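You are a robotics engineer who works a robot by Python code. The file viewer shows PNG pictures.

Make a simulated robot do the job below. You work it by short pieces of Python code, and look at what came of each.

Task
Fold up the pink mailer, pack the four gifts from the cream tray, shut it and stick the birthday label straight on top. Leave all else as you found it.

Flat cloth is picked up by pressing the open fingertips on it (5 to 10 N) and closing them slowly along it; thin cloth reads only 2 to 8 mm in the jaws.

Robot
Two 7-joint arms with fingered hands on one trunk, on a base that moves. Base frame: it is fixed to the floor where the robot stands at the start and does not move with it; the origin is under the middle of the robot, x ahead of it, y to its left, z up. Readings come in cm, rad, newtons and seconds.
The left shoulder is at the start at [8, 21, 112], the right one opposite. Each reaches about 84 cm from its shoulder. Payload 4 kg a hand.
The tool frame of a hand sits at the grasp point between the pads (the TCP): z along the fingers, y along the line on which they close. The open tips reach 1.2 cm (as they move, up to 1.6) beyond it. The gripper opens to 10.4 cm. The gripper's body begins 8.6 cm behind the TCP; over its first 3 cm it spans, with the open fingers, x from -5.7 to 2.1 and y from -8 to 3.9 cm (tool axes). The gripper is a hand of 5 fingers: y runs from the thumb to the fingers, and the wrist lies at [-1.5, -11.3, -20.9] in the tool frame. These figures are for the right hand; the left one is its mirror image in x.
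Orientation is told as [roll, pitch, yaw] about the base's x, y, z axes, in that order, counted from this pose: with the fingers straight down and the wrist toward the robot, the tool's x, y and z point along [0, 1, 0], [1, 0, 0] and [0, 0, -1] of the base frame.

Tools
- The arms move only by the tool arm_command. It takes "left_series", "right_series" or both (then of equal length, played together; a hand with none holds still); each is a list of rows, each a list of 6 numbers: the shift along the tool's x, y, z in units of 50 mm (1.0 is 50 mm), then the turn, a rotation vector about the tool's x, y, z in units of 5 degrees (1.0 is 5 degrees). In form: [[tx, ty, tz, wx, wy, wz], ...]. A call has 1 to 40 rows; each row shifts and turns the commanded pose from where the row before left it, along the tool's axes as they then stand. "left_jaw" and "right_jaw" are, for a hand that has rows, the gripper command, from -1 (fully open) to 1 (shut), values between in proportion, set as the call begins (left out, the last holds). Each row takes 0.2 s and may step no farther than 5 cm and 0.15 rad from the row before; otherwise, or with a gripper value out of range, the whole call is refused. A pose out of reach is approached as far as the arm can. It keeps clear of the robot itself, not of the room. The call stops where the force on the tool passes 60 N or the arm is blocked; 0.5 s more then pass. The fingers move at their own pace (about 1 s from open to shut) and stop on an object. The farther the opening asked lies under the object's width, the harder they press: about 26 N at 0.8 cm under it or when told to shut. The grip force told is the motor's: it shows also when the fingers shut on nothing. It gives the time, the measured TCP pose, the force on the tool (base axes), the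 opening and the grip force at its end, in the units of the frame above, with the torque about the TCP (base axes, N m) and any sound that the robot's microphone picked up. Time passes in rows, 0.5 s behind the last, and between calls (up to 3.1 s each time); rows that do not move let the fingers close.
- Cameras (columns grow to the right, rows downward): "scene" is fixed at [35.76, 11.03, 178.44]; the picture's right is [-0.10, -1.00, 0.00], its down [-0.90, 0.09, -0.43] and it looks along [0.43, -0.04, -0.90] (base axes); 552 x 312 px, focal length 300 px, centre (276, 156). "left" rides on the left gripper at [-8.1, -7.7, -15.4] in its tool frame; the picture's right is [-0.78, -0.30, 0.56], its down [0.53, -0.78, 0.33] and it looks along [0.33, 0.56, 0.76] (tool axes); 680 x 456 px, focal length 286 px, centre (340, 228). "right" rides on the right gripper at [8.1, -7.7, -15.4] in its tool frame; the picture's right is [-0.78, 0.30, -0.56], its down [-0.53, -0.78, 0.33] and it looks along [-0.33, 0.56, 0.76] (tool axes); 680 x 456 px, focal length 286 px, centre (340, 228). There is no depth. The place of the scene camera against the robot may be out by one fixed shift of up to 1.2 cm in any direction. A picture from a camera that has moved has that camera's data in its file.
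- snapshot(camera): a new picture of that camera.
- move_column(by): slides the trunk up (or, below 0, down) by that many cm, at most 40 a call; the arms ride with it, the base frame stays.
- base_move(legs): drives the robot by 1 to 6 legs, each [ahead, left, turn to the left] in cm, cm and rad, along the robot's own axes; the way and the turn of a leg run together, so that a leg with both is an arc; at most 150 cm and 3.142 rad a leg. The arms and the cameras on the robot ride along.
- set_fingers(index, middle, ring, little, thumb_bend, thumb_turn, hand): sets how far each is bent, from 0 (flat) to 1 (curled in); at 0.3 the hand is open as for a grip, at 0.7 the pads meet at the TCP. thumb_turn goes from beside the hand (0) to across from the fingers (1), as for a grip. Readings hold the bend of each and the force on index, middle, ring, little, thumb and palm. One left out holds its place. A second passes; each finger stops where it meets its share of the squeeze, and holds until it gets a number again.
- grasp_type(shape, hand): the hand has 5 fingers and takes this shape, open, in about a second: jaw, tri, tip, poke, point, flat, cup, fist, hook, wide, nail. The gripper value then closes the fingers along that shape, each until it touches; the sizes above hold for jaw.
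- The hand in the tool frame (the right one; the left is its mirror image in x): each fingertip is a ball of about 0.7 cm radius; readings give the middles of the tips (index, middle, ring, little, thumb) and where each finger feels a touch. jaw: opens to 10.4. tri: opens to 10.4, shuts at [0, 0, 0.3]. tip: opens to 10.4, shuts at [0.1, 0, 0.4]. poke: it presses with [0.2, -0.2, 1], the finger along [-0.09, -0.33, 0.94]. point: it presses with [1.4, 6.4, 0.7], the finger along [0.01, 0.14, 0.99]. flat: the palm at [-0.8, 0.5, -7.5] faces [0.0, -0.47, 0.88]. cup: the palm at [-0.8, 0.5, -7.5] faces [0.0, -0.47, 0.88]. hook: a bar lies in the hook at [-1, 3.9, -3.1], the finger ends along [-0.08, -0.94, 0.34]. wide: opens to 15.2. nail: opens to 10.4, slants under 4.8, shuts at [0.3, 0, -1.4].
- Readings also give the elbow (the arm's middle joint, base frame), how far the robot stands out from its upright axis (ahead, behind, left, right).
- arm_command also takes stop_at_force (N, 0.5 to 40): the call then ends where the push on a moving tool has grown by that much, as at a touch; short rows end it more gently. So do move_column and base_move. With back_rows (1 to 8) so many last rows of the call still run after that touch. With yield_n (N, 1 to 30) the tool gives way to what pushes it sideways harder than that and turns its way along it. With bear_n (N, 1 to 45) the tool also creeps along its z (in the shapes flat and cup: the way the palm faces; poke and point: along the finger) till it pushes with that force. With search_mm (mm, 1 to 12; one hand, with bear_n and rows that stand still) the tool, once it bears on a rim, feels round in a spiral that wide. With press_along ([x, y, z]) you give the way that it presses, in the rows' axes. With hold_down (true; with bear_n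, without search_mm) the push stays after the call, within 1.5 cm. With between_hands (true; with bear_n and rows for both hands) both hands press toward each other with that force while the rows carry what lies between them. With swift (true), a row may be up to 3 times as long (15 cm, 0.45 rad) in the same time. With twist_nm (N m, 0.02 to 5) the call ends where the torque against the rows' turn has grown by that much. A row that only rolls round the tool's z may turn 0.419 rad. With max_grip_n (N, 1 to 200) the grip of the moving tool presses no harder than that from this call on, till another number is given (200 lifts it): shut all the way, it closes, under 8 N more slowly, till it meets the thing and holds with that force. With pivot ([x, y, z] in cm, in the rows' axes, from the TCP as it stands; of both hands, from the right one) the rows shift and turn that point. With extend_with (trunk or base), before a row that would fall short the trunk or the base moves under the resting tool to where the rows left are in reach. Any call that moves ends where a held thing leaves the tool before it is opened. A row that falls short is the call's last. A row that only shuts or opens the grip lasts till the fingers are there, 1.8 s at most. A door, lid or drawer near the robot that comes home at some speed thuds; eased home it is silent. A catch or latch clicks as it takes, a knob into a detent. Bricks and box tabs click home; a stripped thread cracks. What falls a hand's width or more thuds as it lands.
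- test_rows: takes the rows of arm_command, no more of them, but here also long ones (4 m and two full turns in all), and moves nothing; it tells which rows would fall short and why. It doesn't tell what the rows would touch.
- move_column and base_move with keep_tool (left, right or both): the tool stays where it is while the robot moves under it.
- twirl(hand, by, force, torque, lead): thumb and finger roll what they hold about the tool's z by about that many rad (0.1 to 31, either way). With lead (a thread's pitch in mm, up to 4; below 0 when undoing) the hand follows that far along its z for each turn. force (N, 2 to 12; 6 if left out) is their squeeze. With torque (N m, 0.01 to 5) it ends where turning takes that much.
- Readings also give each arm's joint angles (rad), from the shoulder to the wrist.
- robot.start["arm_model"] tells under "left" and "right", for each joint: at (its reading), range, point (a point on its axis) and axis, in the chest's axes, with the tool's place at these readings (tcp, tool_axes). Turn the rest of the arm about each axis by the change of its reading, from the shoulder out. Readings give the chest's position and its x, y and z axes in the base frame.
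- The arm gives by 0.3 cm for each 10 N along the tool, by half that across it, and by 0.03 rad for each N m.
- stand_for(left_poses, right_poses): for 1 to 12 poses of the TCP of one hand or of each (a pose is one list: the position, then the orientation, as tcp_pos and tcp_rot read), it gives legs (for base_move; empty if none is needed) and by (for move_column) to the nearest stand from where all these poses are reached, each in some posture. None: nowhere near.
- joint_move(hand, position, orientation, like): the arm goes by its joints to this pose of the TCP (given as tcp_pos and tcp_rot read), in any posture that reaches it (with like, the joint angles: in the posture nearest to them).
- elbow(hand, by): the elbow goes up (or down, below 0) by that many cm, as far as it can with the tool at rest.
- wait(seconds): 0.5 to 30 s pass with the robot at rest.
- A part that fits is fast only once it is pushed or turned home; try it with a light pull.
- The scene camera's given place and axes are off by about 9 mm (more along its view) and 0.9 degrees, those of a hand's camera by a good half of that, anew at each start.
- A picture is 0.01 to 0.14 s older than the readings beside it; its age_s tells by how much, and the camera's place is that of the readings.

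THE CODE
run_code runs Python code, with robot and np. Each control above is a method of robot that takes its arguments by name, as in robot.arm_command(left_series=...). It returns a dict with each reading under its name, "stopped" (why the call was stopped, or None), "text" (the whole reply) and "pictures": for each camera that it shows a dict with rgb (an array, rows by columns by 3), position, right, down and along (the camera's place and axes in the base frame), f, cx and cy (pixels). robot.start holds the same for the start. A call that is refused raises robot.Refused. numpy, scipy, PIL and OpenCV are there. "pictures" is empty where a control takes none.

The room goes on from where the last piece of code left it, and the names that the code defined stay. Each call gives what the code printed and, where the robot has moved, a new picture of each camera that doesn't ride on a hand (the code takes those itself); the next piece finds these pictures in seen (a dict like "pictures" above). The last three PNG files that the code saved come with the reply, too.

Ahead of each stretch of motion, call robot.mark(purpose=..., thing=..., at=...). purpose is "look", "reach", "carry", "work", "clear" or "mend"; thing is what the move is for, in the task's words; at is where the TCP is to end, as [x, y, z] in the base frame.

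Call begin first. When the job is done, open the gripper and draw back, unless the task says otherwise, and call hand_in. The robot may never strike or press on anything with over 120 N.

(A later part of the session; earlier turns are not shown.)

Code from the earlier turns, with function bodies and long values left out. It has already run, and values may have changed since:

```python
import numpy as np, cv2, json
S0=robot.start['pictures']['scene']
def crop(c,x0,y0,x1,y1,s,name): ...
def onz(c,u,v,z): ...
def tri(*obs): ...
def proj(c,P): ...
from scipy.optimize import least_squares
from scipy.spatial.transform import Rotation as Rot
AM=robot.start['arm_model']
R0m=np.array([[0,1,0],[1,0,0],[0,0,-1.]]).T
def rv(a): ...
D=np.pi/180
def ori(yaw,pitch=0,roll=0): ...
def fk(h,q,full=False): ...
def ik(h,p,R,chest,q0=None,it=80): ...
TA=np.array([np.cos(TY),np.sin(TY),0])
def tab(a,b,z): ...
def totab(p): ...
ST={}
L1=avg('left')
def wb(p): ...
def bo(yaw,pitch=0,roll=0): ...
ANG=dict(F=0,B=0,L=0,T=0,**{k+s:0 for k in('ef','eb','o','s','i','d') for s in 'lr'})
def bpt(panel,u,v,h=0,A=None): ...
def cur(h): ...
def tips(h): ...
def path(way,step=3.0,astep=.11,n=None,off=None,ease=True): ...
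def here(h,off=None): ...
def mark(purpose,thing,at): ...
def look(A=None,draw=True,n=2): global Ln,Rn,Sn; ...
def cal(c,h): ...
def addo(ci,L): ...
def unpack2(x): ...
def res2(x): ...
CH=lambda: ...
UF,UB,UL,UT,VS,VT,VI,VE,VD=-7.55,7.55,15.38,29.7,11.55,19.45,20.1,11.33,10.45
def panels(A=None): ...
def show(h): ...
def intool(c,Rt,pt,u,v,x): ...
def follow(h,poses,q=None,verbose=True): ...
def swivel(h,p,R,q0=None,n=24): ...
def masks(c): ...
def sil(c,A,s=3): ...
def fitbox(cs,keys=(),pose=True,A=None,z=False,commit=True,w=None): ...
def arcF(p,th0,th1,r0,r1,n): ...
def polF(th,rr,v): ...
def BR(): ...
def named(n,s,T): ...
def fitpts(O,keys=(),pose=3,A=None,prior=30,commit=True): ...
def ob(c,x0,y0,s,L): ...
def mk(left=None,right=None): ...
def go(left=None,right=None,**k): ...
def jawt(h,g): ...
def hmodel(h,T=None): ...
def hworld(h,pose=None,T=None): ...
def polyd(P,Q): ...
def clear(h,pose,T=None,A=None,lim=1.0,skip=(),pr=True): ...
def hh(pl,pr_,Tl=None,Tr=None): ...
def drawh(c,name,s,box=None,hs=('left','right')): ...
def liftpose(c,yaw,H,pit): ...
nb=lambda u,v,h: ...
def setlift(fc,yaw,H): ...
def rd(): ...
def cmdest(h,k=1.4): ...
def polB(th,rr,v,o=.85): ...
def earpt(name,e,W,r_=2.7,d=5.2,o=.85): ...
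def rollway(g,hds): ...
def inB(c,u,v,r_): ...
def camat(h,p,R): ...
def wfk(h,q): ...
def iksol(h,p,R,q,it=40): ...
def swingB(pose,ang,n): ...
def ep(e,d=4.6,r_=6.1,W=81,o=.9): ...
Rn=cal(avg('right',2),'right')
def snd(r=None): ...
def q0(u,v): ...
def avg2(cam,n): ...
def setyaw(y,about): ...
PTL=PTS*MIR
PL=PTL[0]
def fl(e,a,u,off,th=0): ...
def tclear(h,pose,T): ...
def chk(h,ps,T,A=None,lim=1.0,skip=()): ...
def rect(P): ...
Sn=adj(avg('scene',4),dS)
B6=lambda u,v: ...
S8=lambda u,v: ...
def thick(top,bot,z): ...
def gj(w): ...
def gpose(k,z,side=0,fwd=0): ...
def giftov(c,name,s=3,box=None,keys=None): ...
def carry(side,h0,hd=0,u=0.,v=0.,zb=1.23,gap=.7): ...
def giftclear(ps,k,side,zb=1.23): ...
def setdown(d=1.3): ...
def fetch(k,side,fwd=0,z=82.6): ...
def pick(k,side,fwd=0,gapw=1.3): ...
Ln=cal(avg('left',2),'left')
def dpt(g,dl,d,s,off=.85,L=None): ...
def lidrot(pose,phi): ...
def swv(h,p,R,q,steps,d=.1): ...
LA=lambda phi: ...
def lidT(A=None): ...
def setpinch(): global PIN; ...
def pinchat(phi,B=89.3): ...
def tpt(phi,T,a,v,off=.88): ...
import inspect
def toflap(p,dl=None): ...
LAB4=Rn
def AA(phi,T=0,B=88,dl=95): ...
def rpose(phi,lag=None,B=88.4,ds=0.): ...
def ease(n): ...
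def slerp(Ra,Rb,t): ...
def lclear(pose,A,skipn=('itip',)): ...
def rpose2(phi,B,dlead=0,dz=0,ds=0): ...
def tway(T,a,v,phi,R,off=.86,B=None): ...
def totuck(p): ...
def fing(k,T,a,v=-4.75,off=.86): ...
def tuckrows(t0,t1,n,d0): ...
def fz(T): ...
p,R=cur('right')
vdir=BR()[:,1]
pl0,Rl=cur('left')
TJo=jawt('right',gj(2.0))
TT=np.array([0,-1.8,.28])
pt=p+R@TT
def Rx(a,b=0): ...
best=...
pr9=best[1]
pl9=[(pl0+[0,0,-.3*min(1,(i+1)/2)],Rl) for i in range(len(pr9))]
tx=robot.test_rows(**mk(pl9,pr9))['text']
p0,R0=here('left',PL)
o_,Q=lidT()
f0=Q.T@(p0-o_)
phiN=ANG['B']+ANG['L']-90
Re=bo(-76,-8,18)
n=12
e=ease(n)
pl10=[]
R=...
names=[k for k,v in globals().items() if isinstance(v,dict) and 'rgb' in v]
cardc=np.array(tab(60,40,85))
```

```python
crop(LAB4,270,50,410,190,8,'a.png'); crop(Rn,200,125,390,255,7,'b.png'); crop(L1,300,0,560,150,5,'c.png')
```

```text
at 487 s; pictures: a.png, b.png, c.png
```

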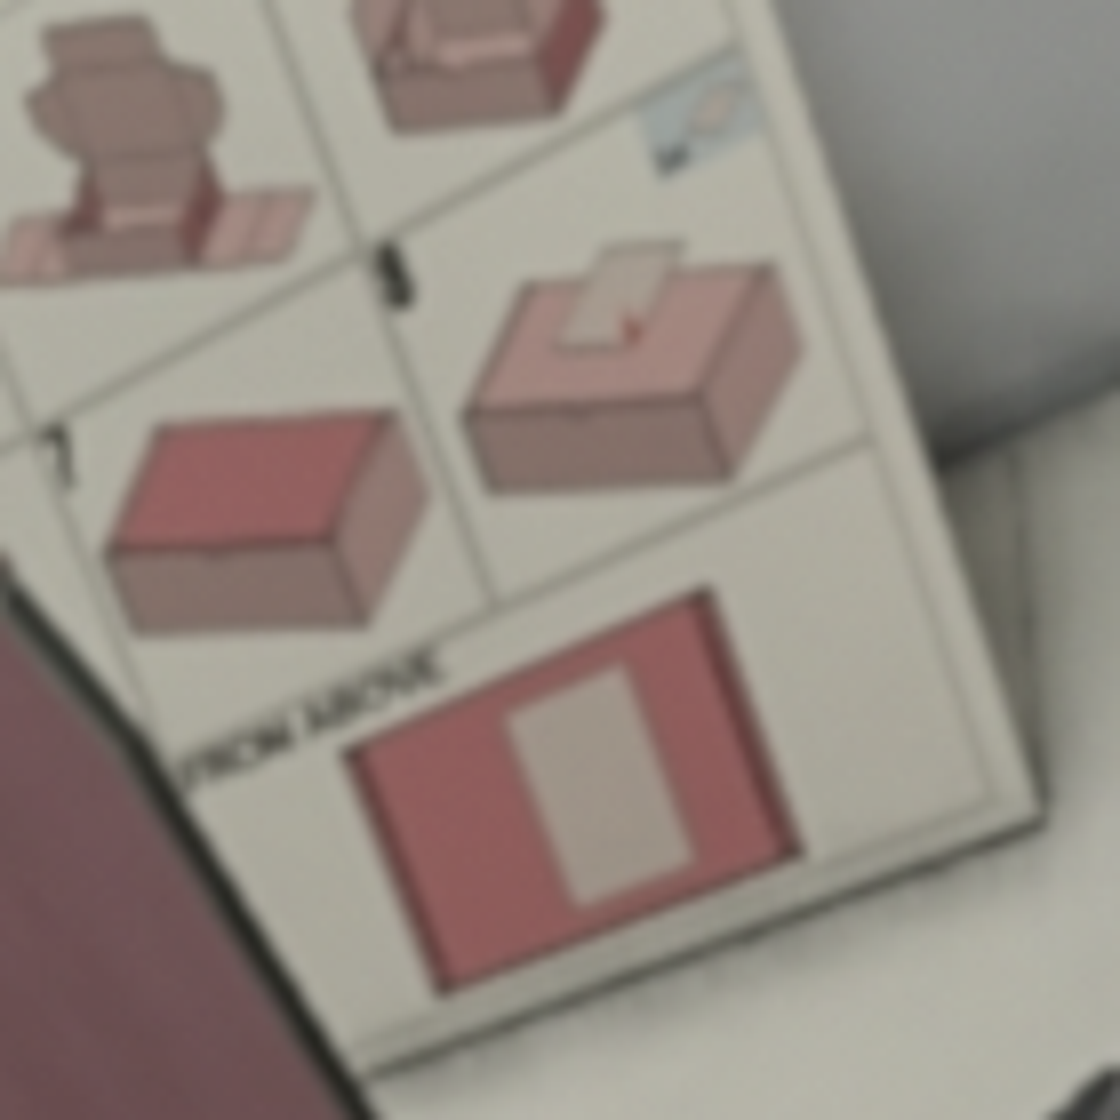

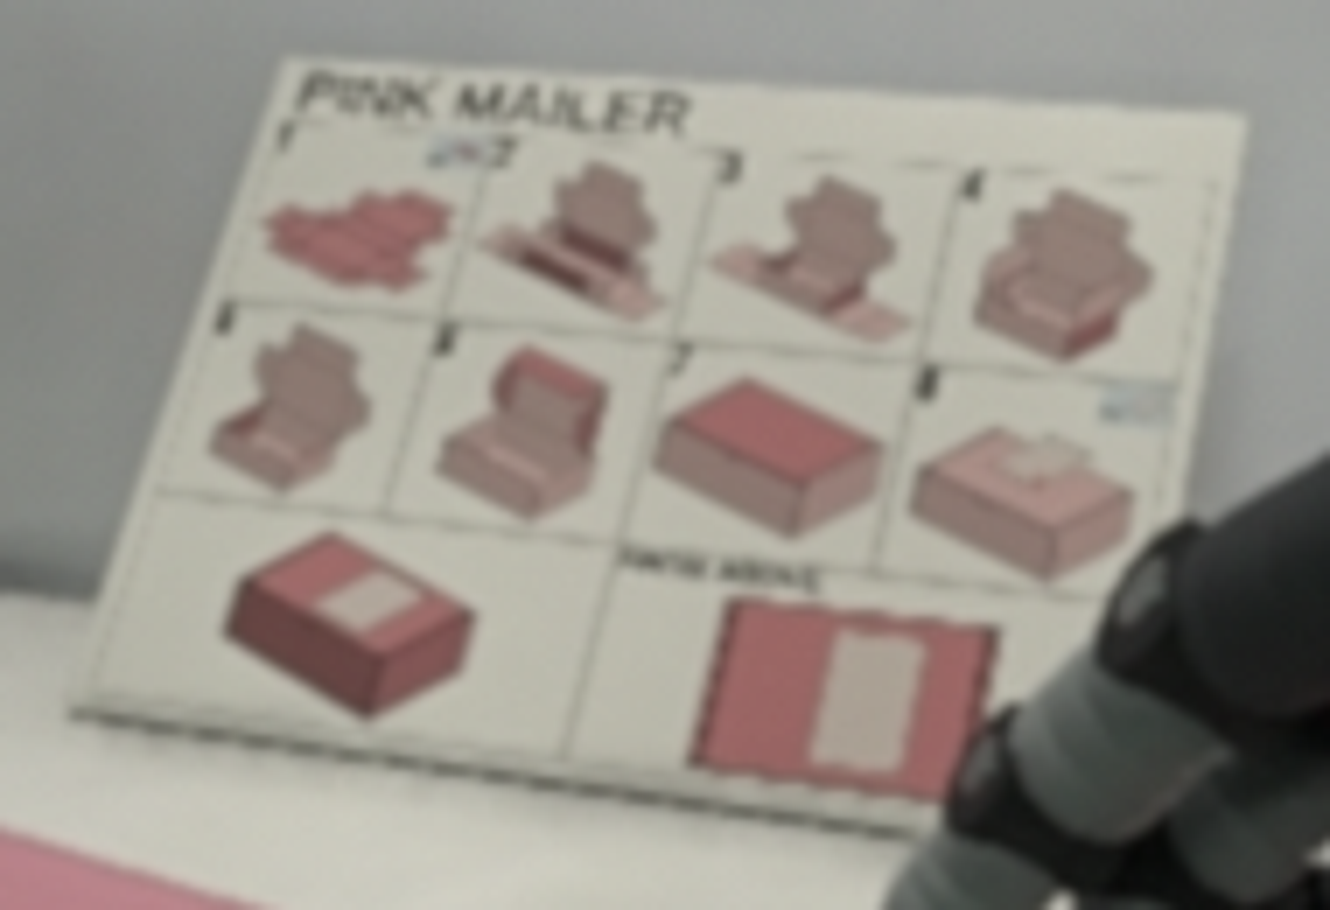

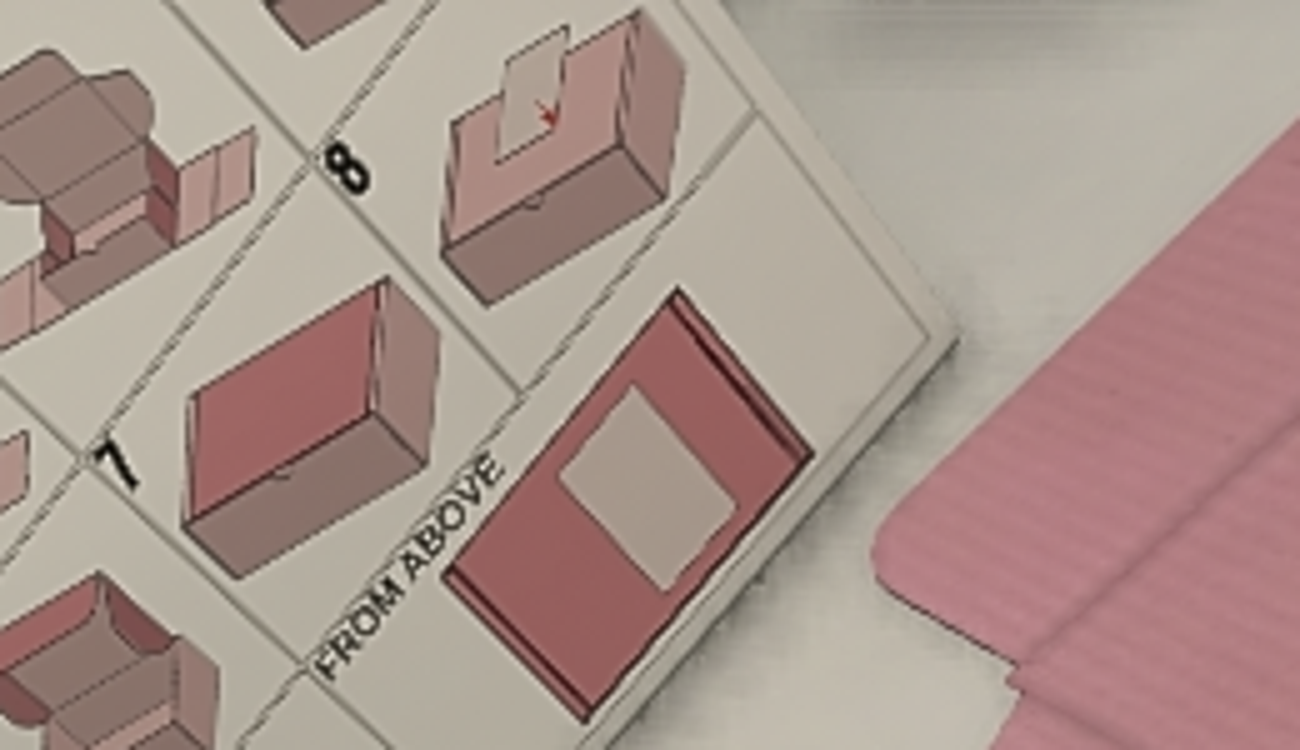

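```python
import cv2
dst=np.float32([[7.7,11.7],[7.7,-11.7],[-7.7,-11.7],[-7.7,11.7]])
for bx,lb in(([(443,573),(679,288),(814,455),(587,722)],[(558,476),(633,383),(738,506),(667,594)]),([(343,752),(710,587),(803,856),(440,998)],[(506,714),(623,664),(694,857),(580,909)])):
    Hm=cv2.getPerspectiveTransform(np.float32(bx),dst); q=cv2.perspectiveTransform(np.float32([lb]),Hm)[0]; print(q.round(2).tolist(),q.mean(0))
lc=np.array([109,-5,86.])
from PIL import Image
tiles=[]
for k in('LAB1','LAB2','LAB3','LAB4','Sn','L1','R1','R6','R3','R4'):
    c=globals()[k]; uv=proj(c,lc); print(k,uv.round(),round(float(np.linalg.norm(lc-c['position']))))
def tile(c,p,r=55,s=6):
    u,v=proj(c,p); x0=int(round(u-r)); y0=int(round(v-r)); im=Image.fromarray(c['rgb']).crop((x0,y0,x0+2*r,y0+2*r)).resize((2*r*s,2*r*s),Image.BICUBIC); return im,(x0,y0)
im=Image.new('RGB',(1320,1320)); ORG={}
for i,k in enumerate(('LAB1','LAB2','LAB3','LAB4')):
    t,o=tile(globals()[k],lc); im.paste(t,(660*(i%2),660*(i//2))); ORG[k]=o
im=Image.fromarray((255*(np.array(im)/255.)**.65).astype(np.uint8)); im.save('a.png'); print(ORG)
t,o=tile(Sn,lc,30,16); Image.fromarray((255*(np.array(t)/255.)**.65).astype(np.uint8)).save('b.png'); print(o)
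```

```text
[[5.809999942779541, 1.9600000381469727], [5.929999828338623, -5.610000133514404], [-5.789999961853027, -5.639999866485596], [-6.0, 1.7999999523162842]] [-0.01103747 -1.8724325 ]
[[5.929999828338623, 1.6100000143051147], [5.840000152587891, -5.739999771118164], [-5.5, -5.829999923706055], [-5.849999904632568, 1.5499999523162842]] [ 0.10170639 -2.101485  ]
LAB1 [329.  90.] 61
LAB2 [359. 128.] 65
LAB3 [353. 120.] 59
LAB4 [491.  61.] 58
Sn [306.  86.] 120
L1 [543. -80.] 65
R1 [298.  70.] 59
R6 [572. 139.] 69
R3 [607.  92.] 86
R4 [554.  63.] 70
{'LAB1': (274, 35), 'LAB2': (304, 73), 'LAB3': (298, 65), 'LAB4': (436, 6)}
(276, 56)
at 487 s; pictures: a.png, b.png
```

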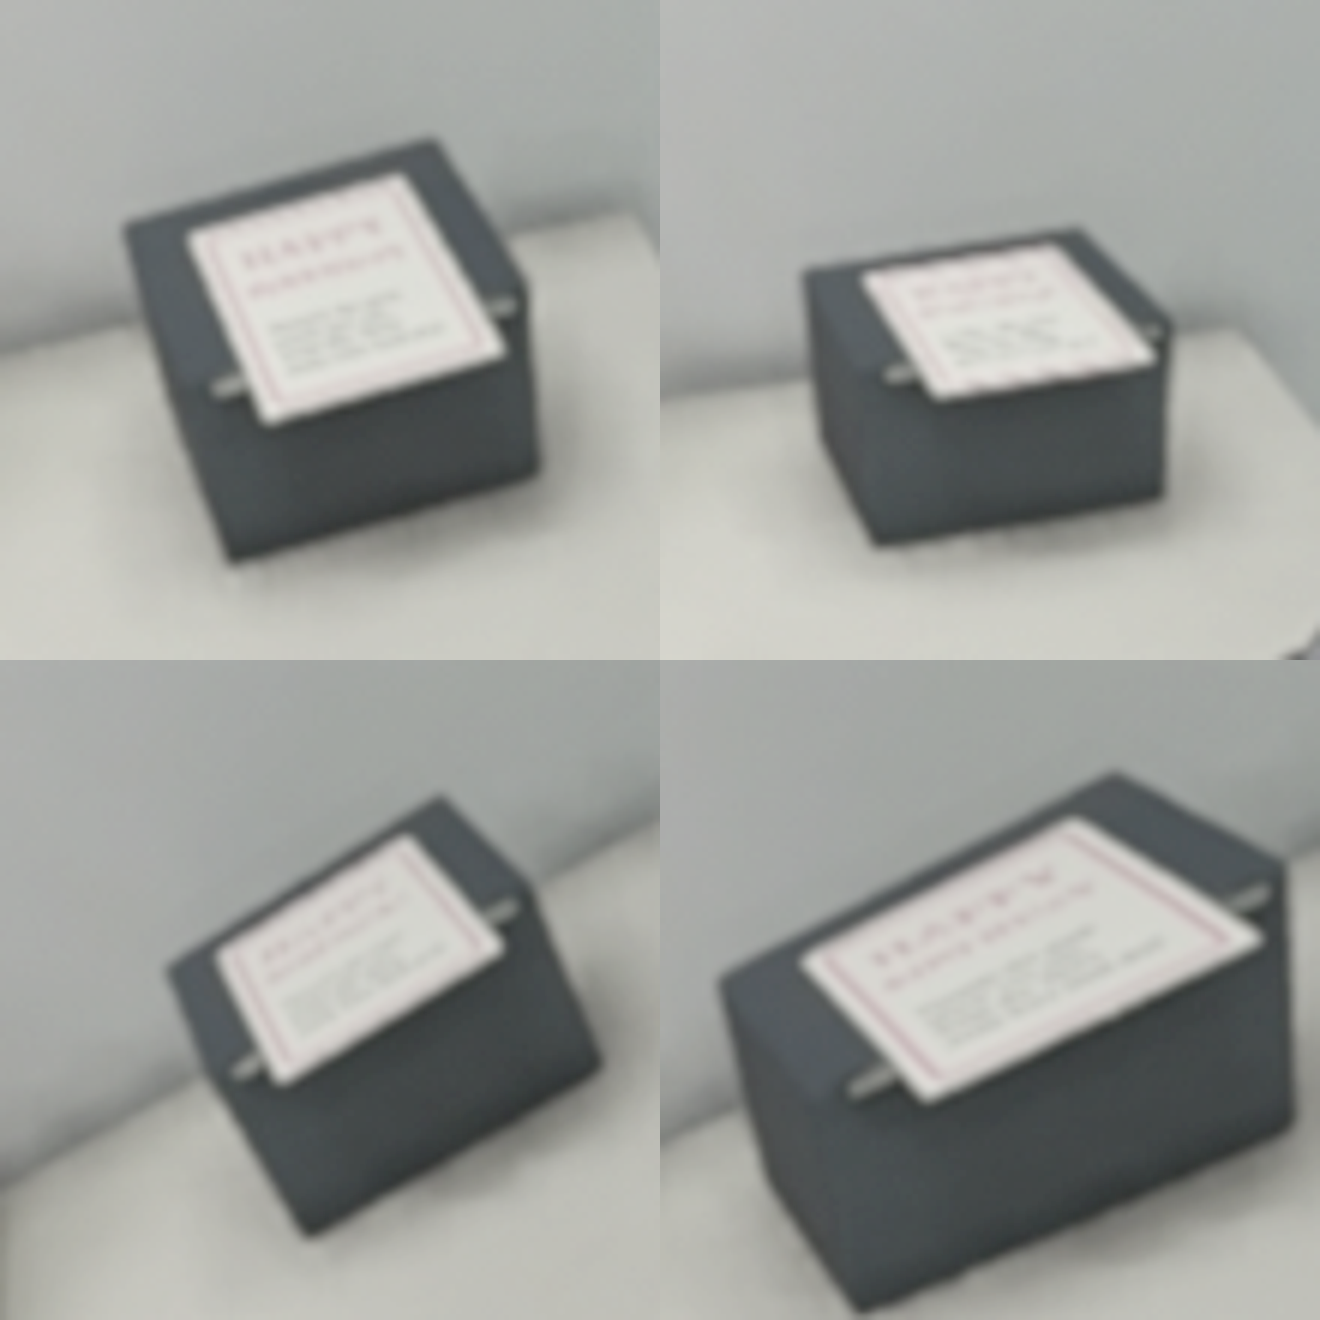

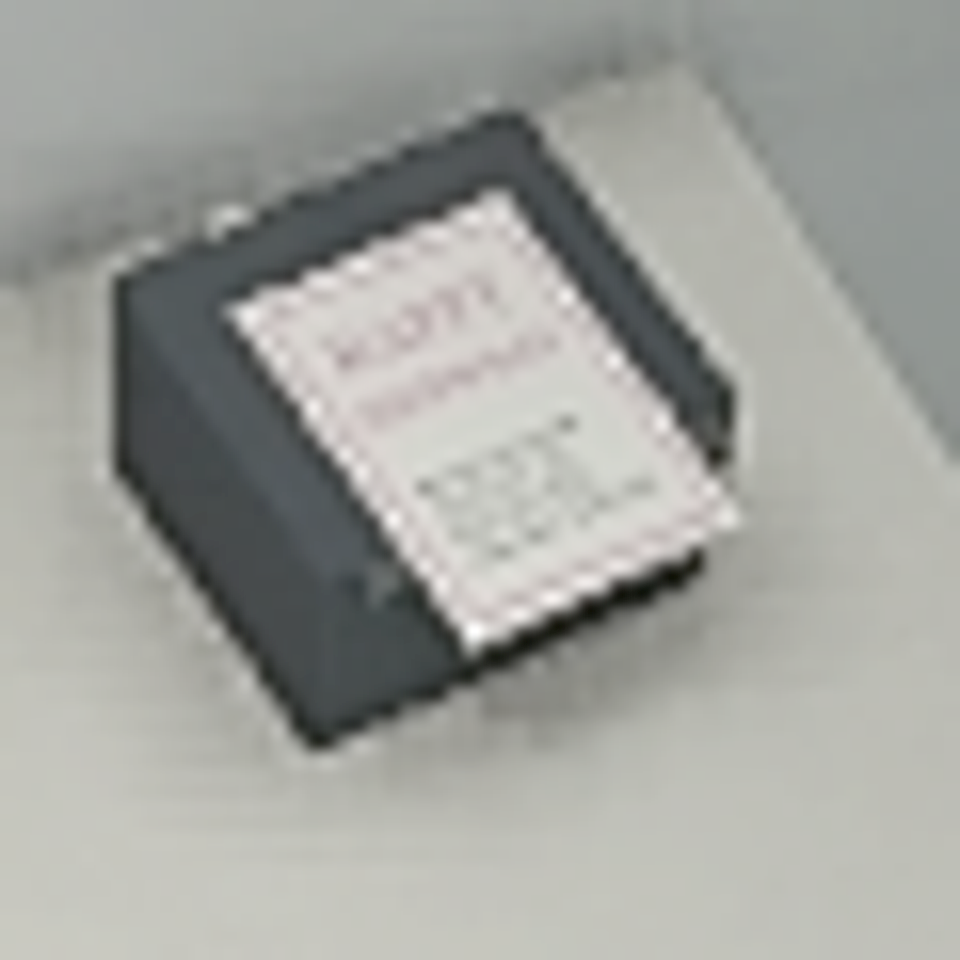

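```python
PK={'LAB1':((0,0),dict(lFL=(186,235),lFR=(403,172),lNR=(507,351),lNL=(268,426),tFL=(124,226),tFR=(435,136),tNR=(530,285),bNL=(229,565),bNR=(542,472),rL=(213,392),rR=(516,303))),
'LAB2':((660,0),dict(lFL=(862,272),lFR=(1055,246),lNR=(1158,358),lNL=(937,402),tFL=(803,271),tFR=(1081,228),tNR=(1174,322),bNL=(874,547),bNR=(1166,496),rL=(885,376),rR=(1161,330))),
'LAB3':((0,660),dict(lFL=(215,955),lFR=(408,833),lNR=(505,944),lNL=(279,1088),tFL=(166,969),tFR=(441,793),tNR=(530,884),bNL=(308,1240),bNR=(604,1062),rL=(232,1076),rR=(518,903))),
'LAB4':((660,660),dict(lFL=(799,960),lFR=(1073,815),lNR=(1265,938),lNL=(925,1105),tFL=(719,981),tFR=(1116,769),tNR=(1288,865),bNL=(859,1315),bNR=(1297,1124),rL=(848,1092),rR=(1269,889)))}
DO=[]
for k,((ox,oy),dd_) in PK.items():
    for nm,(u,v) in dd_.items(): DO.append((globals()[k],nm,ORG[k][0]+(u-ox)/6,ORG[k][1]+(v-oy)/6))
for nm,(u,v) in dict(lFL=(222,308),lFR=(497,187),lNR=(745,520),lNL=(472,655),tFL=(115,272),tFR=(515,105),tNR=(740,385),bNL=(315,755),bNR=(705,570),bFL=(115,465)).items(): DO.append((Sn,nm,276+u/16,56+v/16))
DK=['x','y','yaw','zl','W','Dp','H','lw','ll','ov','rx','rw','rz']
def dpts(x):
    P=dict(zip(DK,x)); Rz=rv([0,0,P['yaw']]); o=np.array([P['x'],P['y'],0]); out={}
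    f=lambda a,b,z:o+Rz@[a,b,z]
    for s,g in(('L',1),('R',-1)):
        out['lN'+s]=f(0,g*P['lw']/2,P['zl']); out['lF'+s]=f(P['ll'],g*P['lw']/2,P['zl'])
        out['tN'+s]=f(P['ov'],g*P['W']/2,P['H']); out['tF'+s]=f(P['ov']+P['Dp'],g*P['W']/2,P['H'])
        out['bN'+s]=f(P['ov'],g*P['W']/2,78.08); out['bF'+s]=f(P['ov']+P['Dp'],g*P['W']/2,78.08)
        out['r'+s]=f(P['rx'],g*P['rw']/2,P['rz'])
    return out
def dfit(DO,x0,sig=.006):
    cams=list({id(o[0]):o[0] for o in DO}.values()); ci={id(c):i for i,c in enumerate(cams)}
    def rs(x):
        Pn=dpts(x[:13]); off=x[13:].reshape(-1,2); r=[]
        for c,nm,u,v in DO: r+=list((proj(c,Pn[nm])+off[ci[id(c)]]*c['f']-[u,v])/.6)
        return np.r_[r,off.ravel()/sig]
    f=least_squares(rs,np.r_[x0,np.zeros(2*len(cams))],loss='soft_l1'); sd=np.sqrt(np.diag(np.linalg.pinv(f.jac.T@f.jac)))
    print({k:'%.2f+-%.2f'%(v,s) for k,v,s in zip(DK,f.x,sd)},'rms px',(.6*np.sqrt(np.mean(f.fun[:2*len(DO)]**2))).round(2),'offs',f.x[13:].round(3))
    return f.x[:13]
DX=dfit(DO,[103.5,-7.2,.385,87.4,11.4,11,87,7.4,11.6,2.5,2.4,10,87])
```

```text
{'x': '106.52+-0.34', 'y': '-7.38+-0.15', 'yaw': '0.41+-0.00', 'zl': '85.34+-0.09', 'W': '11.82+-0.07', 'Dp': '10.78+-0.16', 'H': '85.13+-0.07', 'lw': '7.96+-0.07', 'll': '12.24+-0.17', 'ov': '3.65+-0.16', 'rx': '2.84+-0.20', 'rw': '10.35+-0.10', 'rz': '85.12+-0.11'} rms px 0.3 offs [-0.003 -0.003 -0.    -0.002 -0.001 -0.004  0.002 -0.004  0.004  0.003]
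at 487 s; pictures: none, as the robot has not moved
```

```python
S_,N_=hmodel('right',jawt('right',1))
for s_,n_ in zip(S_,N_):
    if n_ in('thumb','ttip','itip','if','wrist','cam'): print(n_,s_.round(1))
print(set(N_))
print({k:v for k,v in ST.items() if 'out' in k or 'chest' in k or 'base' in k or 'trunk' in k or 'column' in k})
```

```text
if [ 0.9  1.9 -8.   1. ]
if [ 0.9  2.6 -6.7  1. ]
if [ 0.8  3.1 -5.4  1. ]
if [ 0.8  3.2 -4.1  0.9]
if [ 0.7  3.  -2.9  0.8]
if [ 0.7  2.6 -1.8  0.8]
if [ 0.6  1.8 -0.7  0.8]
itip [0.6 0.7 0.4 0.7]
thumb [ 0.3 -2.7 -9.4  1.7]
thumb [ 0.3 -3.  -8.1  1.7]
thumb [ 0.2 -3.1 -6.8  1.7]
thumb [ 0.2 -3.  -5.6  1.7]
thumb [ 0.2 -2.9 -4.3  1.6]
thumb [ 0.1 -2.6 -3.1  1.4]
thumb [ 0.1 -2.1 -2.   1.2]
thumb [ 0.  -1.5 -0.8  0.9]
ttip [ 0.  -0.8  0.3  0.7]
wrist [ -1.5  -5.5 -14.    3. ]
wrist [ -1.5  -7.5 -16.3   3.8]
wrist [ -1.5 -11.3 -20.9   4.8]
cam [  8.5  -8.3 -16.2   2.3]
cam [  5.   -8.5 -17.    1.2]
{'mtip', 'rtip', 'lf', 'mf', 'cam', 'itip', 'thumb', 'palm', 'ttip', 'wrist', 'rf', 'if', 'ltip'}
{'trunk travel left (down, up)': [-71.3, 12.7], 'stands out': [42.7, 27.0, 28.5, 43.9], 'chest position': [17.54, 7.61, 133.72], 'chest axes': [[1.0, -0.0013, 0.0], [0.0013, 1.0, -0.0001], [0.0, 0.0001, 1.0]], "left joints allow a turn about the tool's z of": [4.363, -0.524], "right joints allow a turn about the tool's z of": [0.873, -1.222]}
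at 487 s; pictures: none, as the robot has not moved
```

```python
def eul(R): return [float(x) for x in Rot.from_matrix(R@R0m.T).as_euler('xyz')]
def lo(yaw,th): return ori(np.degrees(yaw),-(90-th),0)
LY=DX[2]; LN=np.array([DX[0],DX[1],DX[3]]); LF=np.array([np.cos(LY),np.sin(LY),0])
Rg=lo(LY,30); print(Rg.round(2))
G=LN+LF*1.9
print(G, G+Rg@[-1.5,-11.3,-20.9])
print(robot.stand_for(right_poses=[[*map(float,G),*eul(Rg)]]))
q0=np.array(ST['right_joint angles'])
for da in(6,8,10):
    for zc in(112,108,104,100):
        ch=(17.54+TA[0]*da,7.61+TA[1]*da,zc,0)
        q,err,m,el=ik('right',G,Rg,ch,q0=[.9,-.1,.3,.8,1.3,0,-1.2])
        print(da,zc,round(err,1),round(m,2),q.round(2),el.round(0))
print(AM['right']['point'][0],AM['right']['point'][3],AM['right']['point'][5])
```

```text
[[-0.4   0.46  0.8 ]
 [ 0.92  0.2   0.34]
 [ 0.    0.87 -0.5 ]]
[108.26563623  -6.63247682  85.33753923] [ 87.05077855 -17.41389756  86.00145217]
{'stopped': None, 'text': 'legs: [[15.0, 7.5, 0.0]]\nby: -50.0', 'legs': [[15.0, 7.5, 0.0]], 'by': -50.0, 'pictures': {}}
6 112 30.3 0.02 [-0.06  1.17 -1.3   0.05  0.49  0.89  0.83] [ 59. -12. 100.]
6 108 15.4 0.02 [ 0.03  1.22 -1.28  0.05  0.42  0.76  0.82] [ 59. -14.  97.]
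6 104 83.4 0.02 [ 1.85 -0.94 -1.59  1.44  0.75 -1.55 -1.63] [36. 12. 86.]
6 100 83.3 0.02 [ 1.85 -1.04 -1.6   1.51  0.65 -1.59 -1.57] [36. 14. 85.]
8 112 10.6 0.02 [ 0.08  1.13 -1.26  0.05  0.46  0.8   0.74] [ 60. -15.  99.]
8 108 0.0 0.25 [ 0.27  1.14 -1.29  0.28  0.45  0.59  0.69] [ 58. -20.  95.]
8 104 80.6 0.02 [ 1.85 -0.92 -1.59  1.48  0.77 -1.55 -1.61] [38. 13. 86.]
8 100 80.8 0.02 [ 1.85 -1.02 -1.6   1.55  0.67 -1.6  -1.55] [38. 14. 84.]
10 112 0.0 0.25 [ 0.02  1.    0.76  0.29  1.48 -0.79 -2.22] [ 59. -10.  95.]
10 108 0.0 0.46 [ 0.4   1.1  -1.32  0.5   0.49  0.51  0.61] [ 58. -22.  94.]
10 104 77.8 0.02 [ 1.85 -0.9  -1.59  1.51  0.79 -1.55 -1.6 ] [39. 13. 85.]
10 100 78.4 0.02 [ 1.85 -1.   -1.6   1.59  0.69 -1.61 -1.53] [40. 14. 84.]
[7.68, -21.01, 7.03] [26.51, -22.01, -23.4] [38.7, -26.2, 3.76]
at 487 s; pictures: scene
```

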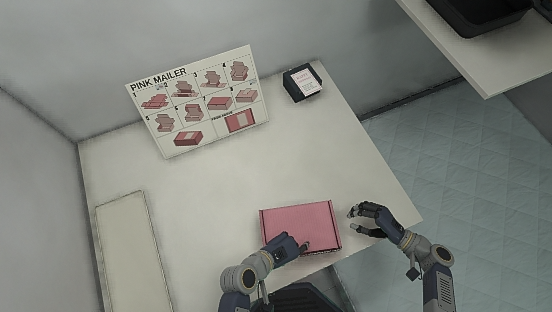

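```python
def follow2(h,seq,q=None,name=''):
    "seq: list of (p,R,chest xyz)"
    q=np.array(ST[h+'_joint angles'] if q is None else q,float); rg=np.array(AM[h]['range']); out=[]
    for p,R,ch in seq:
        ch=np.array(ch); pc=p-ch
        for k in range(8):
            pp,RR_,P,A=fk(h,q,True); e=np.r_[(pc-pp)/30,Rot.from_matrix(R@RR_.T).as_rotvec()]
            J=np.vstack([np.cross(A,pp-P).T/30,A.T]); q=q+J.T@np.linalg.solve(J@J.T+1e-3*np.eye(6),e)
        m=np.minimum(q-rg[:,0],rg[:,1]-q); sh,el,wr=P[1]+ch,P[3]+ch,P[5]+ch
        pts=np.r_[np.linspace(sh,el,10),np.linspace(el,wr,10)]; B=np.array([wb(x) for x in pts])
        db=np.linalg.norm(np.maximum(np.abs(B-[0,0,4])-[8,11.8,4.1],0),axis=1).min()-5
        tb=np.array([totab(x) for x in pts]); dt=np.sqrt(np.maximum(-tb[:,0],0)**2+np.maximum(-tb[:,1],0)**2+np.maximum(tb[:,2]-78.08,0)**2).min()-5
        out.append((m.min(),int(m.argmin())+1,el,q.copy(),np.linalg.norm(e)*30,db,dt))
    i=int(np.argmin([o[0] for o in out]))
    print(name,h,'margin %.2f j%d @%d/%d err %.1f box %.1f table %.1f'%(out[i][0],out[i][1],i,len(out),max(o[4] for o in out),min(o[5] for o in out),min(o[6] for o in out)),'q',q.round(2),'el',out[-1][2].round(0))
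    return q
ch0=np.array(ST['chest position']); dv=TA*8
Rmid=lo(LY*.9,38); Pmid=np.array([74,-19,96.])
for zc in(104,100,96):
    print('chest',zc)
    A_=path([cur('right'),(Pmid,Rmid)])
    q=follow2('right',[(p,R,ch0) for p,R in A_],name='A')
    ch1=ch0+dv; P1=Pmid+dv
    q=follow2('right',[(P1,Rmid,[ch1[0],ch1[1],z]) for z in np.linspace(ch0[2],zc,15)],q,name='C')
    ch2=np.array([ch1[0],ch1[1],zc])
    q=follow2('right',[(p,R,ch2) for p,R in path([(P1,Rmid),(G-LF*7+[0,0,1],Rg),(G,Rg)])],q,name='D')
```

```text
chest 104
A right margin 0.69 j6 @0/10 err 0.0 box 14.9 table 13.6 q [-0.51  0.32  1.39  1.26  1.33 -1.17 -1.82] el [ 32.  -7. 105.]
C right margin 0.48 j6 @14/15 err 0.0 box -5.0 table -1.6 q [-0.26  0.75  1.01  1.9   0.73 -1.52 -0.95] el [52. -4. 81.]
D right margin 0.43 j4 @13/14 err 0.0 box -5.0 table -2.1 q [-0.09  1.12  1.02  0.47  1.05 -0.77 -1.96] el [59. -7. 90.]
chest 100
A right margin 0.69 j6 @0/10 err 0.0 box 14.9 table 13.6 q [-0.51  0.32  1.39  1.26  1.33 -1.17 -1.82] el [ 32.  -7. 105.]
C right margin 0.41 j6 @14/15 err 0.0 box -5.0 table -3.4 q [-0.2   0.87  0.93  1.91  0.64 -1.6  -0.87] el [54. -5. 80.]
D right margin 0.46 j6 @0/14 err 0.0 box -5.0 table -4.4 q [-0.13  1.14  0.96  0.58  0.97 -0.77 -1.79] el [59. -6. 86.]
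chest 96
A right margin 0.69 j6 @0/10 err 0.0 box 14.9 table 13.6 q [-0.51  0.32  1.39  1.26  1.33 -1.17 -1.82] el [ 32.  -7. 105.]
C right margin 0.35 j6 @14/15 err 0.0 box -5.0 table -4.7 q [-0.15  0.98  0.86  1.9   0.57 -1.66 -0.8 ] el [57. -6. 78.]
D right margin 0.40 j6 @0/14 err 0.0 box -5.0 table -5.0 q [-0.14  1.17  0.9   0.66  0.89 -0.77 -1.63] el [60. -6. 83.]
at 487 s; pictures: none, as the robot has not moved
```

```python
def swfam(h,p,R,ch,q0,n=22,d=.3):
    rg=np.array(AM[h]['range']); ch=np.array(ch); pc=p-ch; res=[]
    for sg in(1,-1):
        q=np.array(q0,float); nprev=None
        for i in range(n):
            for k in range(10):
                pp,RR_,P,A=fk(h,q,True); e=np.r_[(pc-pp)/30,Rot.from_matrix(R@RR_.T).as_rotvec()]
                J=np.vstack([np.cross(A,pp-P).T/30,A.T]); q=q+J.T@np.linalg.solve(J@J.T+1e-4*np.eye(6),e)
            m=np.minimum(q-rg[:,0],rg[:,1]-q); res.append((sg*i,m.min(),int(m.argmin())+1,P[3]+ch,q.copy()))
            nl=np.linalg.svd(J)[2][-1]
            if nprev is None: nl=nl*np.sign(nl[2])*sg
            elif nl@nprev<0: nl=-nl
            nprev=nl; q=q+d*nl
    res.sort(key=lambda x:x[0])
    for s,m,j,el,q in res[::2]:
        if m>-.1: print('  ',s,'m %.2f j%d'%(m,j),el.round(0),q.round(2))
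for zc in(107,103):
    print('grasp',zc); swfam('right',G,Rg,[ch1[0],ch1[1],zc],[-0.09,1.12,1.02,0.47,1.05,-0.77,-1.96])
print('mid high'); swfam('right',Pmid,Rmid,ch0,[-0.51,0.32,1.39,1.26,1.33,-1.17,-1.82])
print(np.array(AM['right']['point']),np.array(AM['right']['axis']).round(2),AM['right']['at'])
```

```text
grasp 107
   -7 m 0.31 j4 [ 57. -17.  90.] [ 0.19  1.04 -0.42  0.34  2.55 -0.57 -2.2 ]
   -5 m 0.31 j4 [ 57. -14.  90.] [ 0.12  1.03 -0.02  0.34  2.12 -0.61 -2.12]
   -3 m 0.31 j4 [ 58. -11.  90.] [ 0.05  1.04  0.4   0.34  1.71 -0.67 -2.08]
   -1 m 0.31 j4 [59. -9. 92.] [-0.02  1.08  0.83  0.34  1.31 -0.74 -2.09]
   0 m 0.31 j4 [59. -8. 93.] [-0.04  1.11  1.05  0.34  1.11 -0.77 -2.11]
   2 m 0.31 j4 [60. -7. 96.] [-0.06  1.18  1.5   0.34  0.72 -0.83 -2.17]
   4 m 0.31 j4 [61. -8. 99.] [-0.05  1.26  1.94  0.34  0.33 -0.87 -2.26]
   6 m 0.19 j3 [ 62.  -9. 101.] [-0.01  1.32  2.38  0.34 -0.05 -0.88 -2.36]
grasp 103
   -9 m 0.00 j5 [ 57. -20.  88.] [ 0.31  1.09 -0.82  0.5   2.86 -0.43 -2.15]
   -7 m 0.46 j5 [ 57. -18.  86.] [ 0.24  1.04 -0.47  0.5   2.41 -0.47 -1.99]
   -5 m 0.47 j4 [ 57. -15.  86.] [ 0.14  1.02 -0.08  0.5   1.98 -0.54 -1.89]
   -3 m 0.47 j4 [ 58. -11.  86.] [ 0.03  1.03  0.34  0.5   1.58 -0.63 -1.85]
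   -1 m 0.47 j4 [59. -8. 88.] [-0.07  1.08  0.78  0.5   1.21 -0.73 -1.88]
   0 m 0.47 j4 [59. -7. 89.] [-0.1   1.12  1.01  0.5   1.03 -0.77 -1.92]
   2 m 0.47 j4 [60. -5. 93.] [-0.14  1.22  1.45  0.5   0.66 -0.85 -2.01]
   4 m 0.47 j4 [62. -5. 97.] [-0.13  1.34  1.89  0.5   0.3  -0.91 -2.14]
   6 m 0.23 j3 [ 63.  -7. 100.] [-0.07  1.43  2.33  0.5  -0.06 -0.92 -2.29]
mid high
   -15 m 0.13 j5 [ 24. -29. 108.] [ 1.55  0.52 -1.69  1.26  2.73 -0.5  -2.25]
   -13 m 0.32 j1 [ 24. -24. 106.] [ 1.55  0.36 -1.46  1.26  2.28 -0.6  -1.99]
   -11 m 0.48 j1 [ 25. -19. 104.] [ 1.39  0.21 -1.09  1.26  1.97 -0.74 -1.86]
   -9 m 0.82 j1 [ 26. -16. 104.] [ 1.05  0.14 -0.63  1.26  1.82 -0.82 -1.82]
   -7 m 1.13 j5 [ 26. -15. 104.] [ 0.67  0.12 -0.18  1.26  1.73 -0.87 -1.81]
   -5 m 1.09 j6 [ 27. -13. 104.] [ 0.28  0.12  0.27  1.26  1.66 -0.92 -1.8 ]
   -3 m 1.03 j6 [ 28. -12. 104.] [-0.1   0.15  0.72  1.26  1.58 -0.98 -1.8 ]
   -1 m 0.93 j6 [ 30.  -9. 104.] [-0.41  0.23  1.18  1.26  1.44 -1.08 -1.8 ]
   0 m 0.84 j6 [ 32.  -7. 105.] [-0.51  0.32  1.39  1.26  1.33 -1.17 -1.82]
   2 m 0.61 j6 [ 39.  -4. 109.] [-0.51  0.57  1.74  1.26  1.02 -1.39 -1.92]
   4 m 0.41 j6 [ 45.  -3. 114.] [-0.39  0.82  2.01  1.26  0.66 -1.59 -2.1 ]
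   6 m 0.30 j6 [ 51.  -6. 120.] [-0.21  1.04  2.27  1.26  0.28 -1.71 -2.33]
   8 m 0.04 j3 [ 54. -12. 125.] [-0.01  1.21  2.53  1.26 -0.11 -1.73 -2.59]
[[  7.68 -21.01   7.03]
 [  7.7  -21.01   0.03]
 [ 13.77 -21.42  -6.6 ]
 [ 26.51 -22.01 -23.4 ]
 [ 29.23 -23.22 -14.06]
 [ 38.7  -26.2    3.76]
 [ 42.94 -26.2   -1.81]] [[ 0.    0.   -1.  ]
 [-0.07 -1.   -0.  ]
 [ 0.68 -0.04 -0.74]
 [-0.15 -0.98 -0.08]
 [ 0.46 -0.15  0.87]
 [-0.13 -0.99 -0.1 ]
 [ 0.61  0.   -0.8 ]] [0.06632, 0.74072, 0.12165, 1.89944, 0.03124, -1.99788, -0.16057]
at 487 s; pictures: none, as the robot has not moved
```

```python
def iksol2(h,p,R,ch,q,it=60):
    pc=p-np.array(ch); q=np.array(q,float); rg=np.array(AM[h]['range'])
    for k in range(it):
        pp,RR_,P,A=fk(h,q,True); e=np.r_[(pc-pp)/30,Rot.from_matrix(R@RR_.T).as_rotvec()]
        J=np.vstack([np.cross(A,pp-P).T/30,A.T]); dq=J.T@np.linalg.solve(J@J.T+1e-3*np.eye(6),e); q=q+dq*min(1,.2/max(np.abs(dq).max(),1e-9))
    return q
qg=iksol2('right',G,Rg,[ch1[0],ch1[1],105],[0.4,1.1,-1.32,0.5,0.49,0.51,0.61])
print('grasp, other branch'); swfam('right',G,Rg,[ch1[0],ch1[1],105],qg,n=12)
ch2=np.array([ch1[0],ch1[1],105.]); Pm2=np.array([80,-19,97.]); P1=Pm2+dv
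q=follow2('right',[(p,R,ch2) for p,R in path([(G,Rg),(G-LF*7+[0,0,1],Rg),(P1,Rmid)])],qg,name='D back')
q=follow2('right',[(P1,Rmid,[ch1[0],ch1[1],z]) for z in np.linspace(105,ch0[2],15)],q,name='C back')
print('mid, other branch'); swfam('right',Pm2,Rmid,ch0,q,n=12)
```

```text
grasp, other branch
   -5 m 0.29 j3 [ 61. -21. 100.] [ 0.29  1.37 -2.28  0.43  1.6   0.67  0.5 ]
   -3 m 0.39 j4 [ 60. -22.  97.] [ 0.34  1.29 -1.88  0.43  1.17  0.58  0.52]
   -1 m 0.39 j4 [ 59. -22.  94.] [ 0.35  1.21 -1.51  0.43  0.72  0.52  0.61]
   0 m 0.39 j4 [ 58. -22.  93.] [ 0.34  1.17 -1.34  0.43  0.49  0.5   0.68]
   2 m 0.39 j4 [ 57. -21.  91.] [ 0.31  1.11 -0.99  0.43  0.03  0.48  0.83]
   4 m 0.39 j4 [ 57. -19.  89.] [ 0.25  1.06 -0.64  0.43 -0.43  0.49  0.98]
   6 m 0.39 j4 [ 57. -16.  88.] [ 0.18  1.02 -0.27  0.43 -0.87  0.54  1.1 ]
   8 m 0.39 j4 [ 57. -13.  88.] [ 0.09  1.02  0.14  0.43 -1.29  0.6   1.16]
   10 m 0.39 j4 [ 58. -10.  89.] [-0.    1.05  0.57  0.43 -1.68  0.69  1.18]
D back right margin 0.52 j4 @0/12 err 0.0 box 10.7 table 3.0 q [ 1.28  1.41 -1.57  1.68  0.62 -0.05  0.79] el [ 39. -40. 100.]
C back right margin 0.57 j1 @6/15 err 0.0 box 18.8 table 17.5 q [ 1.19  0.78 -1.73  1.09  0.35  0.48  0.48] el [ 39. -31. 113.]
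mid, other branch
   -5 m 0.22 j3 [ 40. -37. 123.] [ 0.95  1.17 -2.35  1.09  1.46  0.83  0.03]
   -3 m 0.50 j3 [ 36. -37. 118.] [ 1.09  1.   -2.07  1.09  1.04  0.64  0.13]
   -1 m 0.70 j1 [ 32. -35. 114.] [ 1.17  0.85 -1.83  1.09  0.58  0.51  0.34]
   0 m 0.68 j1 [ 31. -34. 113.] [ 1.19  0.78 -1.73  1.09  0.35  0.48  0.48]
   2 m 0.67 j1 [ 30. -31. 110.] [ 1.2   0.65 -1.52  1.09 -0.12  0.47  0.76]
   4 m 0.71 j1 [ 29. -27. 107.] [ 1.16  0.52 -1.27  1.09 -0.57  0.51  1.02]
   6 m 0.85 j1 [ 29. -23. 106.] [ 1.02  0.4  -0.92  1.09 -0.95  0.61  1.21]
   8 m 1.05 j4 [ 30. -19. 105.] [ 0.76  0.32 -0.48  1.09 -1.22  0.71  1.29]
   10 m 1.05 j4 [ 31. -16. 104.] [ 0.45  0.3  -0.02  1.09 -1.41  0.81  1.33]
at 487 s; pictures: none, as the robot has not moved
```

```python
qmid=q.copy(); qa=np.array(ST['right_joint angles']); TJ2=jawt('right',gj(2.2))
for t in np.linspace(0,1,11):
    qq=qa+(qmid-qa)*t; pp,RR_,P,A=fk('right',qq,True); pose=(pp+ch0,RR_)
    print(round(t,1),(pp+ch0).round(0),np.round(eul(RR_),2),'el',(P[3]+ch0).round(0),clear('right',pose,TJ2,None,4,pr=False),hh(cur('left'),pose,PTL,TJ2)[0])
pL,RL0=here('left',PL)
for tipw,Rw in(((66,8,94),bo(-55,-30,10)),((70,12,95),bo(-45,-35,5)),((72,14,96),bo(-40,-40,0))):
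    A_=path([(pL,RL0),(pL+[0,0,3],RL0),(np.array(tipw,float),Rw)],off=PL)
    qw=follow2('left',[(p,R,ch0) for p,R in A_],name='A'); pw=A_[-1][0]
    for st in(0,6,12,18,24):
        q2,el=swv('left',pw,Rw,qw,st)
        print(' sw',st,el.round(0),end=' ')
        follow2('left',[(pw+dv,Rw,[ch1[0],ch1[1],z]) for z in np.linspace(ch0[2],105,15)],q2,name='C')
```

```text
0.0 [ 55. -11.  90.] [ 0.79 -0.72  0.23] el [ 17. -18. 105.] [] 13.0
0.1 [58. -5. 88.] [ 0.89 -0.53  0.15] el [ 19. -15. 104.] [('B', 'rtip', np.float64(1.5)), ('L', 'ttip', np.float64(-0.2)), ('efr', 'thumb', np.float64(1.3)), ('ebr', 'rtip', np.float64(0.6)), ('or', 'thumb', np.float64(-0.1)), ('sr', 'thumb', np.float64(-0.2)), ('ir', 'thumb', np.float64(-0.2)), ('dr', 'thumb', np.float64(-0.1))] 8.3
0.2 [62. -1. 86.] [ 0.91 -0.39  0.11] el [ 21. -14. 104.] [('B', 'mtip', np.float64(0.7)), ('L', 'thumb', np.float64(-0.9)), ('efr', 'thumb', np.float64(3.5)), ('ebr', 'thumb', np.float64(1.8)), ('or', 'thumb', np.float64(1.1)), ('sr', 'thumb', np.float64(0.8)), ('ir', 'thumb', np.float64(0.8)), ('dr', 'thumb', np.float64(0.6))] 7.9
0.3 [67.  2. 87.] [ 0.86 -0.31  0.05] el [ 24. -13. 104.] [('B', 'thumb', np.float64(0.4)), ('L', 'thumb', np.float64(0.4)), ('ebr', 'thumb', np.float64(3.4)), ('or', 'palm', np.float64(2.8)), ('sr', 'thumb', np.float64(2.7)), ('ir', 'thumb', np.float64(2.7)), ('dr', 'thumb', np.float64(2.5))] 11.1
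0.4 [72.  1. 88.] [ 0.77 -0.31 -0.02] el [ 28. -14. 104.] [] 13.4
0.5 [78. -1. 90.] [ 0.66 -0.38 -0.1 ] el [ 30. -15. 104.] [] 16.1
0.6 [82. -5. 94.] [ 0.56 -0.51 -0.16] el [ 33. -18. 105.] [] 19.3
0.7 [85. -9. 97.] [ 0.45 -0.67 -0.17] el [ 34. -22. 106.] [] 21.7
0.8 [ 86. -13.  99.] [ 0.32 -0.83 -0.09] el [ 35. -26. 108.] [] 23.1
0.9 [ 85. -16. 100.] [ 0.15 -0.92  0.12] el [ 34. -30. 110.] [] 23.6
1.0 [ 80. -19.  97.] [ 0.   -0.91  0.37] el [ 31. -34. 113.] [] 23.0
A left margin 0.65 j4 @3/10 err 0.0 box 15.7 table 20.3 q [ 0.31 -0.14 -0.29  1.6   1.08 -0.81 -1.48] el [ 19.  27. 104.]
 sw 0 [ 19.  27. 104.] C left margin 0.39 j4 @14/15 err 0.0 box 11.4 table -5.0 q [ 0.25  0.43 -0.31  2.18  0.72 -1.46 -0.43] el [43. 34. 77.]
 sw 6 [ 19.  29. 104.] C left margin 0.39 j4 @14/15 err 0.0 box 8.8 table -5.0 q [-0.12  0.41  0.11  2.18  0.65 -1.56 -0.55] el [43. 30. 77.]
 sw 12 [ 20.  31. 104.] C left margin 0.36 j6 @14/15 err 0.0 box 4.4 table -5.0 q [-0.48  0.46  0.52  2.18  0.56 -1.65 -0.68] el [43. 25. 77.]
 sw 18 [ 20.  35. 105.] C left margin 0.27 j6 @14/15 err 0.0 box -0.3 table -3.7 q [-0.77  0.58  0.87  2.18  0.44 -1.74 -0.85] el [43. 19. 79.]
 sw 24 [ 23.  41. 107.] C left margin -0.42 j1 @14/15 err 0.0 box 15.5 table -1.6 q [-2.29 -0.7   2.09  2.18  0.86 -1.16 -0.13] el [44. 46. 82.]
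A left margin 0.64 j4 @3/12 err 0.0 box 15.9 table 19.0 q [ 0.34 -0.08 -0.24  1.51  1.24 -0.76 -1.51] el [ 21.  28. 104.]
 sw 0 [ 21.  28. 104.] C left margin 0.45 j4 @14/15 err 0.0 box 12.2 table -5.0 q [ 0.3   0.41 -0.25  2.12  0.74 -1.35 -0.42] el [42. 34. 77.]
 sw 6 [ 21.  29. 104.] C left margin 0.45 j4 @14/15 err 0.0 box 9.5 table -5.0 q [-0.07  0.4   0.17  2.12  0.68 -1.44 -0.53] el [43. 30. 77.]
 sw 12 [ 21.  30. 104.] C left margin 0.45 j4 @14/15 err 0.0 box 4.8 table -5.0 q [-0.43  0.46  0.58  2.12  0.6  -1.54 -0.66] el [43. 25. 77.]
 sw 18 [ 21.  32. 104.] C left margin 0.37 j6 @14/15 err 0.0 box -0.4 table -3.7 q [-0.7   0.59  0.92  2.12  0.5  -1.63 -0.82] el [44. 20. 79.]
 sw 24 [ 22.  39. 106.] C left margin -0.30 j1 @14/15 err 0.0 box 17.4 table -1.5 q [-2.17 -0.7   2.04  2.12  0.87 -1.02 -0.09] el [42. 47. 82.]
A left margin 0.64 j4 @3/13 err 0.0 box 15.9 table 17.5 q [ 0.36 -0.03 -0.2   1.42  1.42 -0.79 -1.59] el [ 23.  28. 104.]
 sw 0 [ 23.  28. 104.] C left margin 0.51 j4 @14/15 err 0.0 box 12.7 table -5.0 q [ 0.33  0.38 -0.21  2.05  0.83 -1.25 -0.45] el [42. 34. 77.]
 sw 6 [ 23.  28. 104.] C left margin 0.51 j4 @14/15 err 0.0 box 9.9 table -5.0 q [-0.04  0.39  0.22  2.05  0.78 -1.35 -0.55] el [42. 30. 77.]
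 sw 12 [ 23.  29. 104.] C left margin 0.51 j4 @14/15 err 0.0 box 5.1 table -5.0 q [-0.39  0.45  0.63  2.05  0.7  -1.45 -0.67] el [43. 26. 77.]
 sw 18 [ 22.  30. 104.] C left margin 0.45 j6 @14/15 err 0.0 box 0.1 table -3.8 q [-0.64  0.58  0.95  2.05  0.61 -1.56 -0.81] el [44. 21. 79.]
 sw 24 [ 22.  34. 104.] C left margin -0.23 j1 @14/15 err 0.0 box 18.2 table -1.9 q [-2.1  -0.68  2.02  2.05  0.95 -0.89 -0.13] el [41. 48. 81.]
at 487 s; pictures: none, as the robot has not moved
```

```python
def gam(name,g=.55):
    im=np.array(Image.open(name))/255.; Image.fromarray((255*im**g).astype(np.uint8)).save(name)
crop(Sn,200,230,440,312,5,'a.png');gam('a.png')
crop(S0,200,230,440,312,5,'b.png');gam('b.png')
crop(Ln,500,110,680,360,4,'c.png');gam('c.png')
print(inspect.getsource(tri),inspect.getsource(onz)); print(robot.start['text'][:1500] if 'text' in robot.start else robot.start.keys())
```

```text
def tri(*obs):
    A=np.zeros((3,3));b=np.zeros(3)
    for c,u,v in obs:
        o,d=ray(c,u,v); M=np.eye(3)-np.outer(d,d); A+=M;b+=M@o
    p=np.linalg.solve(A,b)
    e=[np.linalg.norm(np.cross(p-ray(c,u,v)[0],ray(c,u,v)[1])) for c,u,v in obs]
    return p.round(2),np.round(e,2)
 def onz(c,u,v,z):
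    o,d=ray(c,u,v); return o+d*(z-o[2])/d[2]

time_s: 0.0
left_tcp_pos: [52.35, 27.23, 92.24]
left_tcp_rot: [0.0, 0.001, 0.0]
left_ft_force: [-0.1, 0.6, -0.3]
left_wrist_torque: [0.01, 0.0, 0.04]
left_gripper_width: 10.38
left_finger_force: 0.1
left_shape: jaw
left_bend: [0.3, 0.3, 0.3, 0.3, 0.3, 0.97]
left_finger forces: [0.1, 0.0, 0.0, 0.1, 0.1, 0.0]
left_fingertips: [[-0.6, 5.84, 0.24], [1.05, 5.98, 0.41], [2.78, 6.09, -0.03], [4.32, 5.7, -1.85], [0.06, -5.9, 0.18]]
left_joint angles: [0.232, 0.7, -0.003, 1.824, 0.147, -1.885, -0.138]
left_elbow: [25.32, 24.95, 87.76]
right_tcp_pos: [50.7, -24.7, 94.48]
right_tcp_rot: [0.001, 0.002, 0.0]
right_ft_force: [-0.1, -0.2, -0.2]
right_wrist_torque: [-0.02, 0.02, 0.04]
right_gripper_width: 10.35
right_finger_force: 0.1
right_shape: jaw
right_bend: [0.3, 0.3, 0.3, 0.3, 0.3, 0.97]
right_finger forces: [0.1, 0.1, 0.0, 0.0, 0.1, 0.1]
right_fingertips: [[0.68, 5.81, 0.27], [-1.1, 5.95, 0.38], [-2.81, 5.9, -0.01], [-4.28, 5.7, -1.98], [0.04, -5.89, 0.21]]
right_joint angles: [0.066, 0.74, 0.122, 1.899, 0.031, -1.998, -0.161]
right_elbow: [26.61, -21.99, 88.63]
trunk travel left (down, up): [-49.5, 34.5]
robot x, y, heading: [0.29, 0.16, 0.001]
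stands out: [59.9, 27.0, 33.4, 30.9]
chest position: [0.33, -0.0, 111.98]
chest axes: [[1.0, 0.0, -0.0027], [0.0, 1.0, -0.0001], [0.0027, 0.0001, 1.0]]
at 487 s; pictures: a.png, b.png, c.png
```

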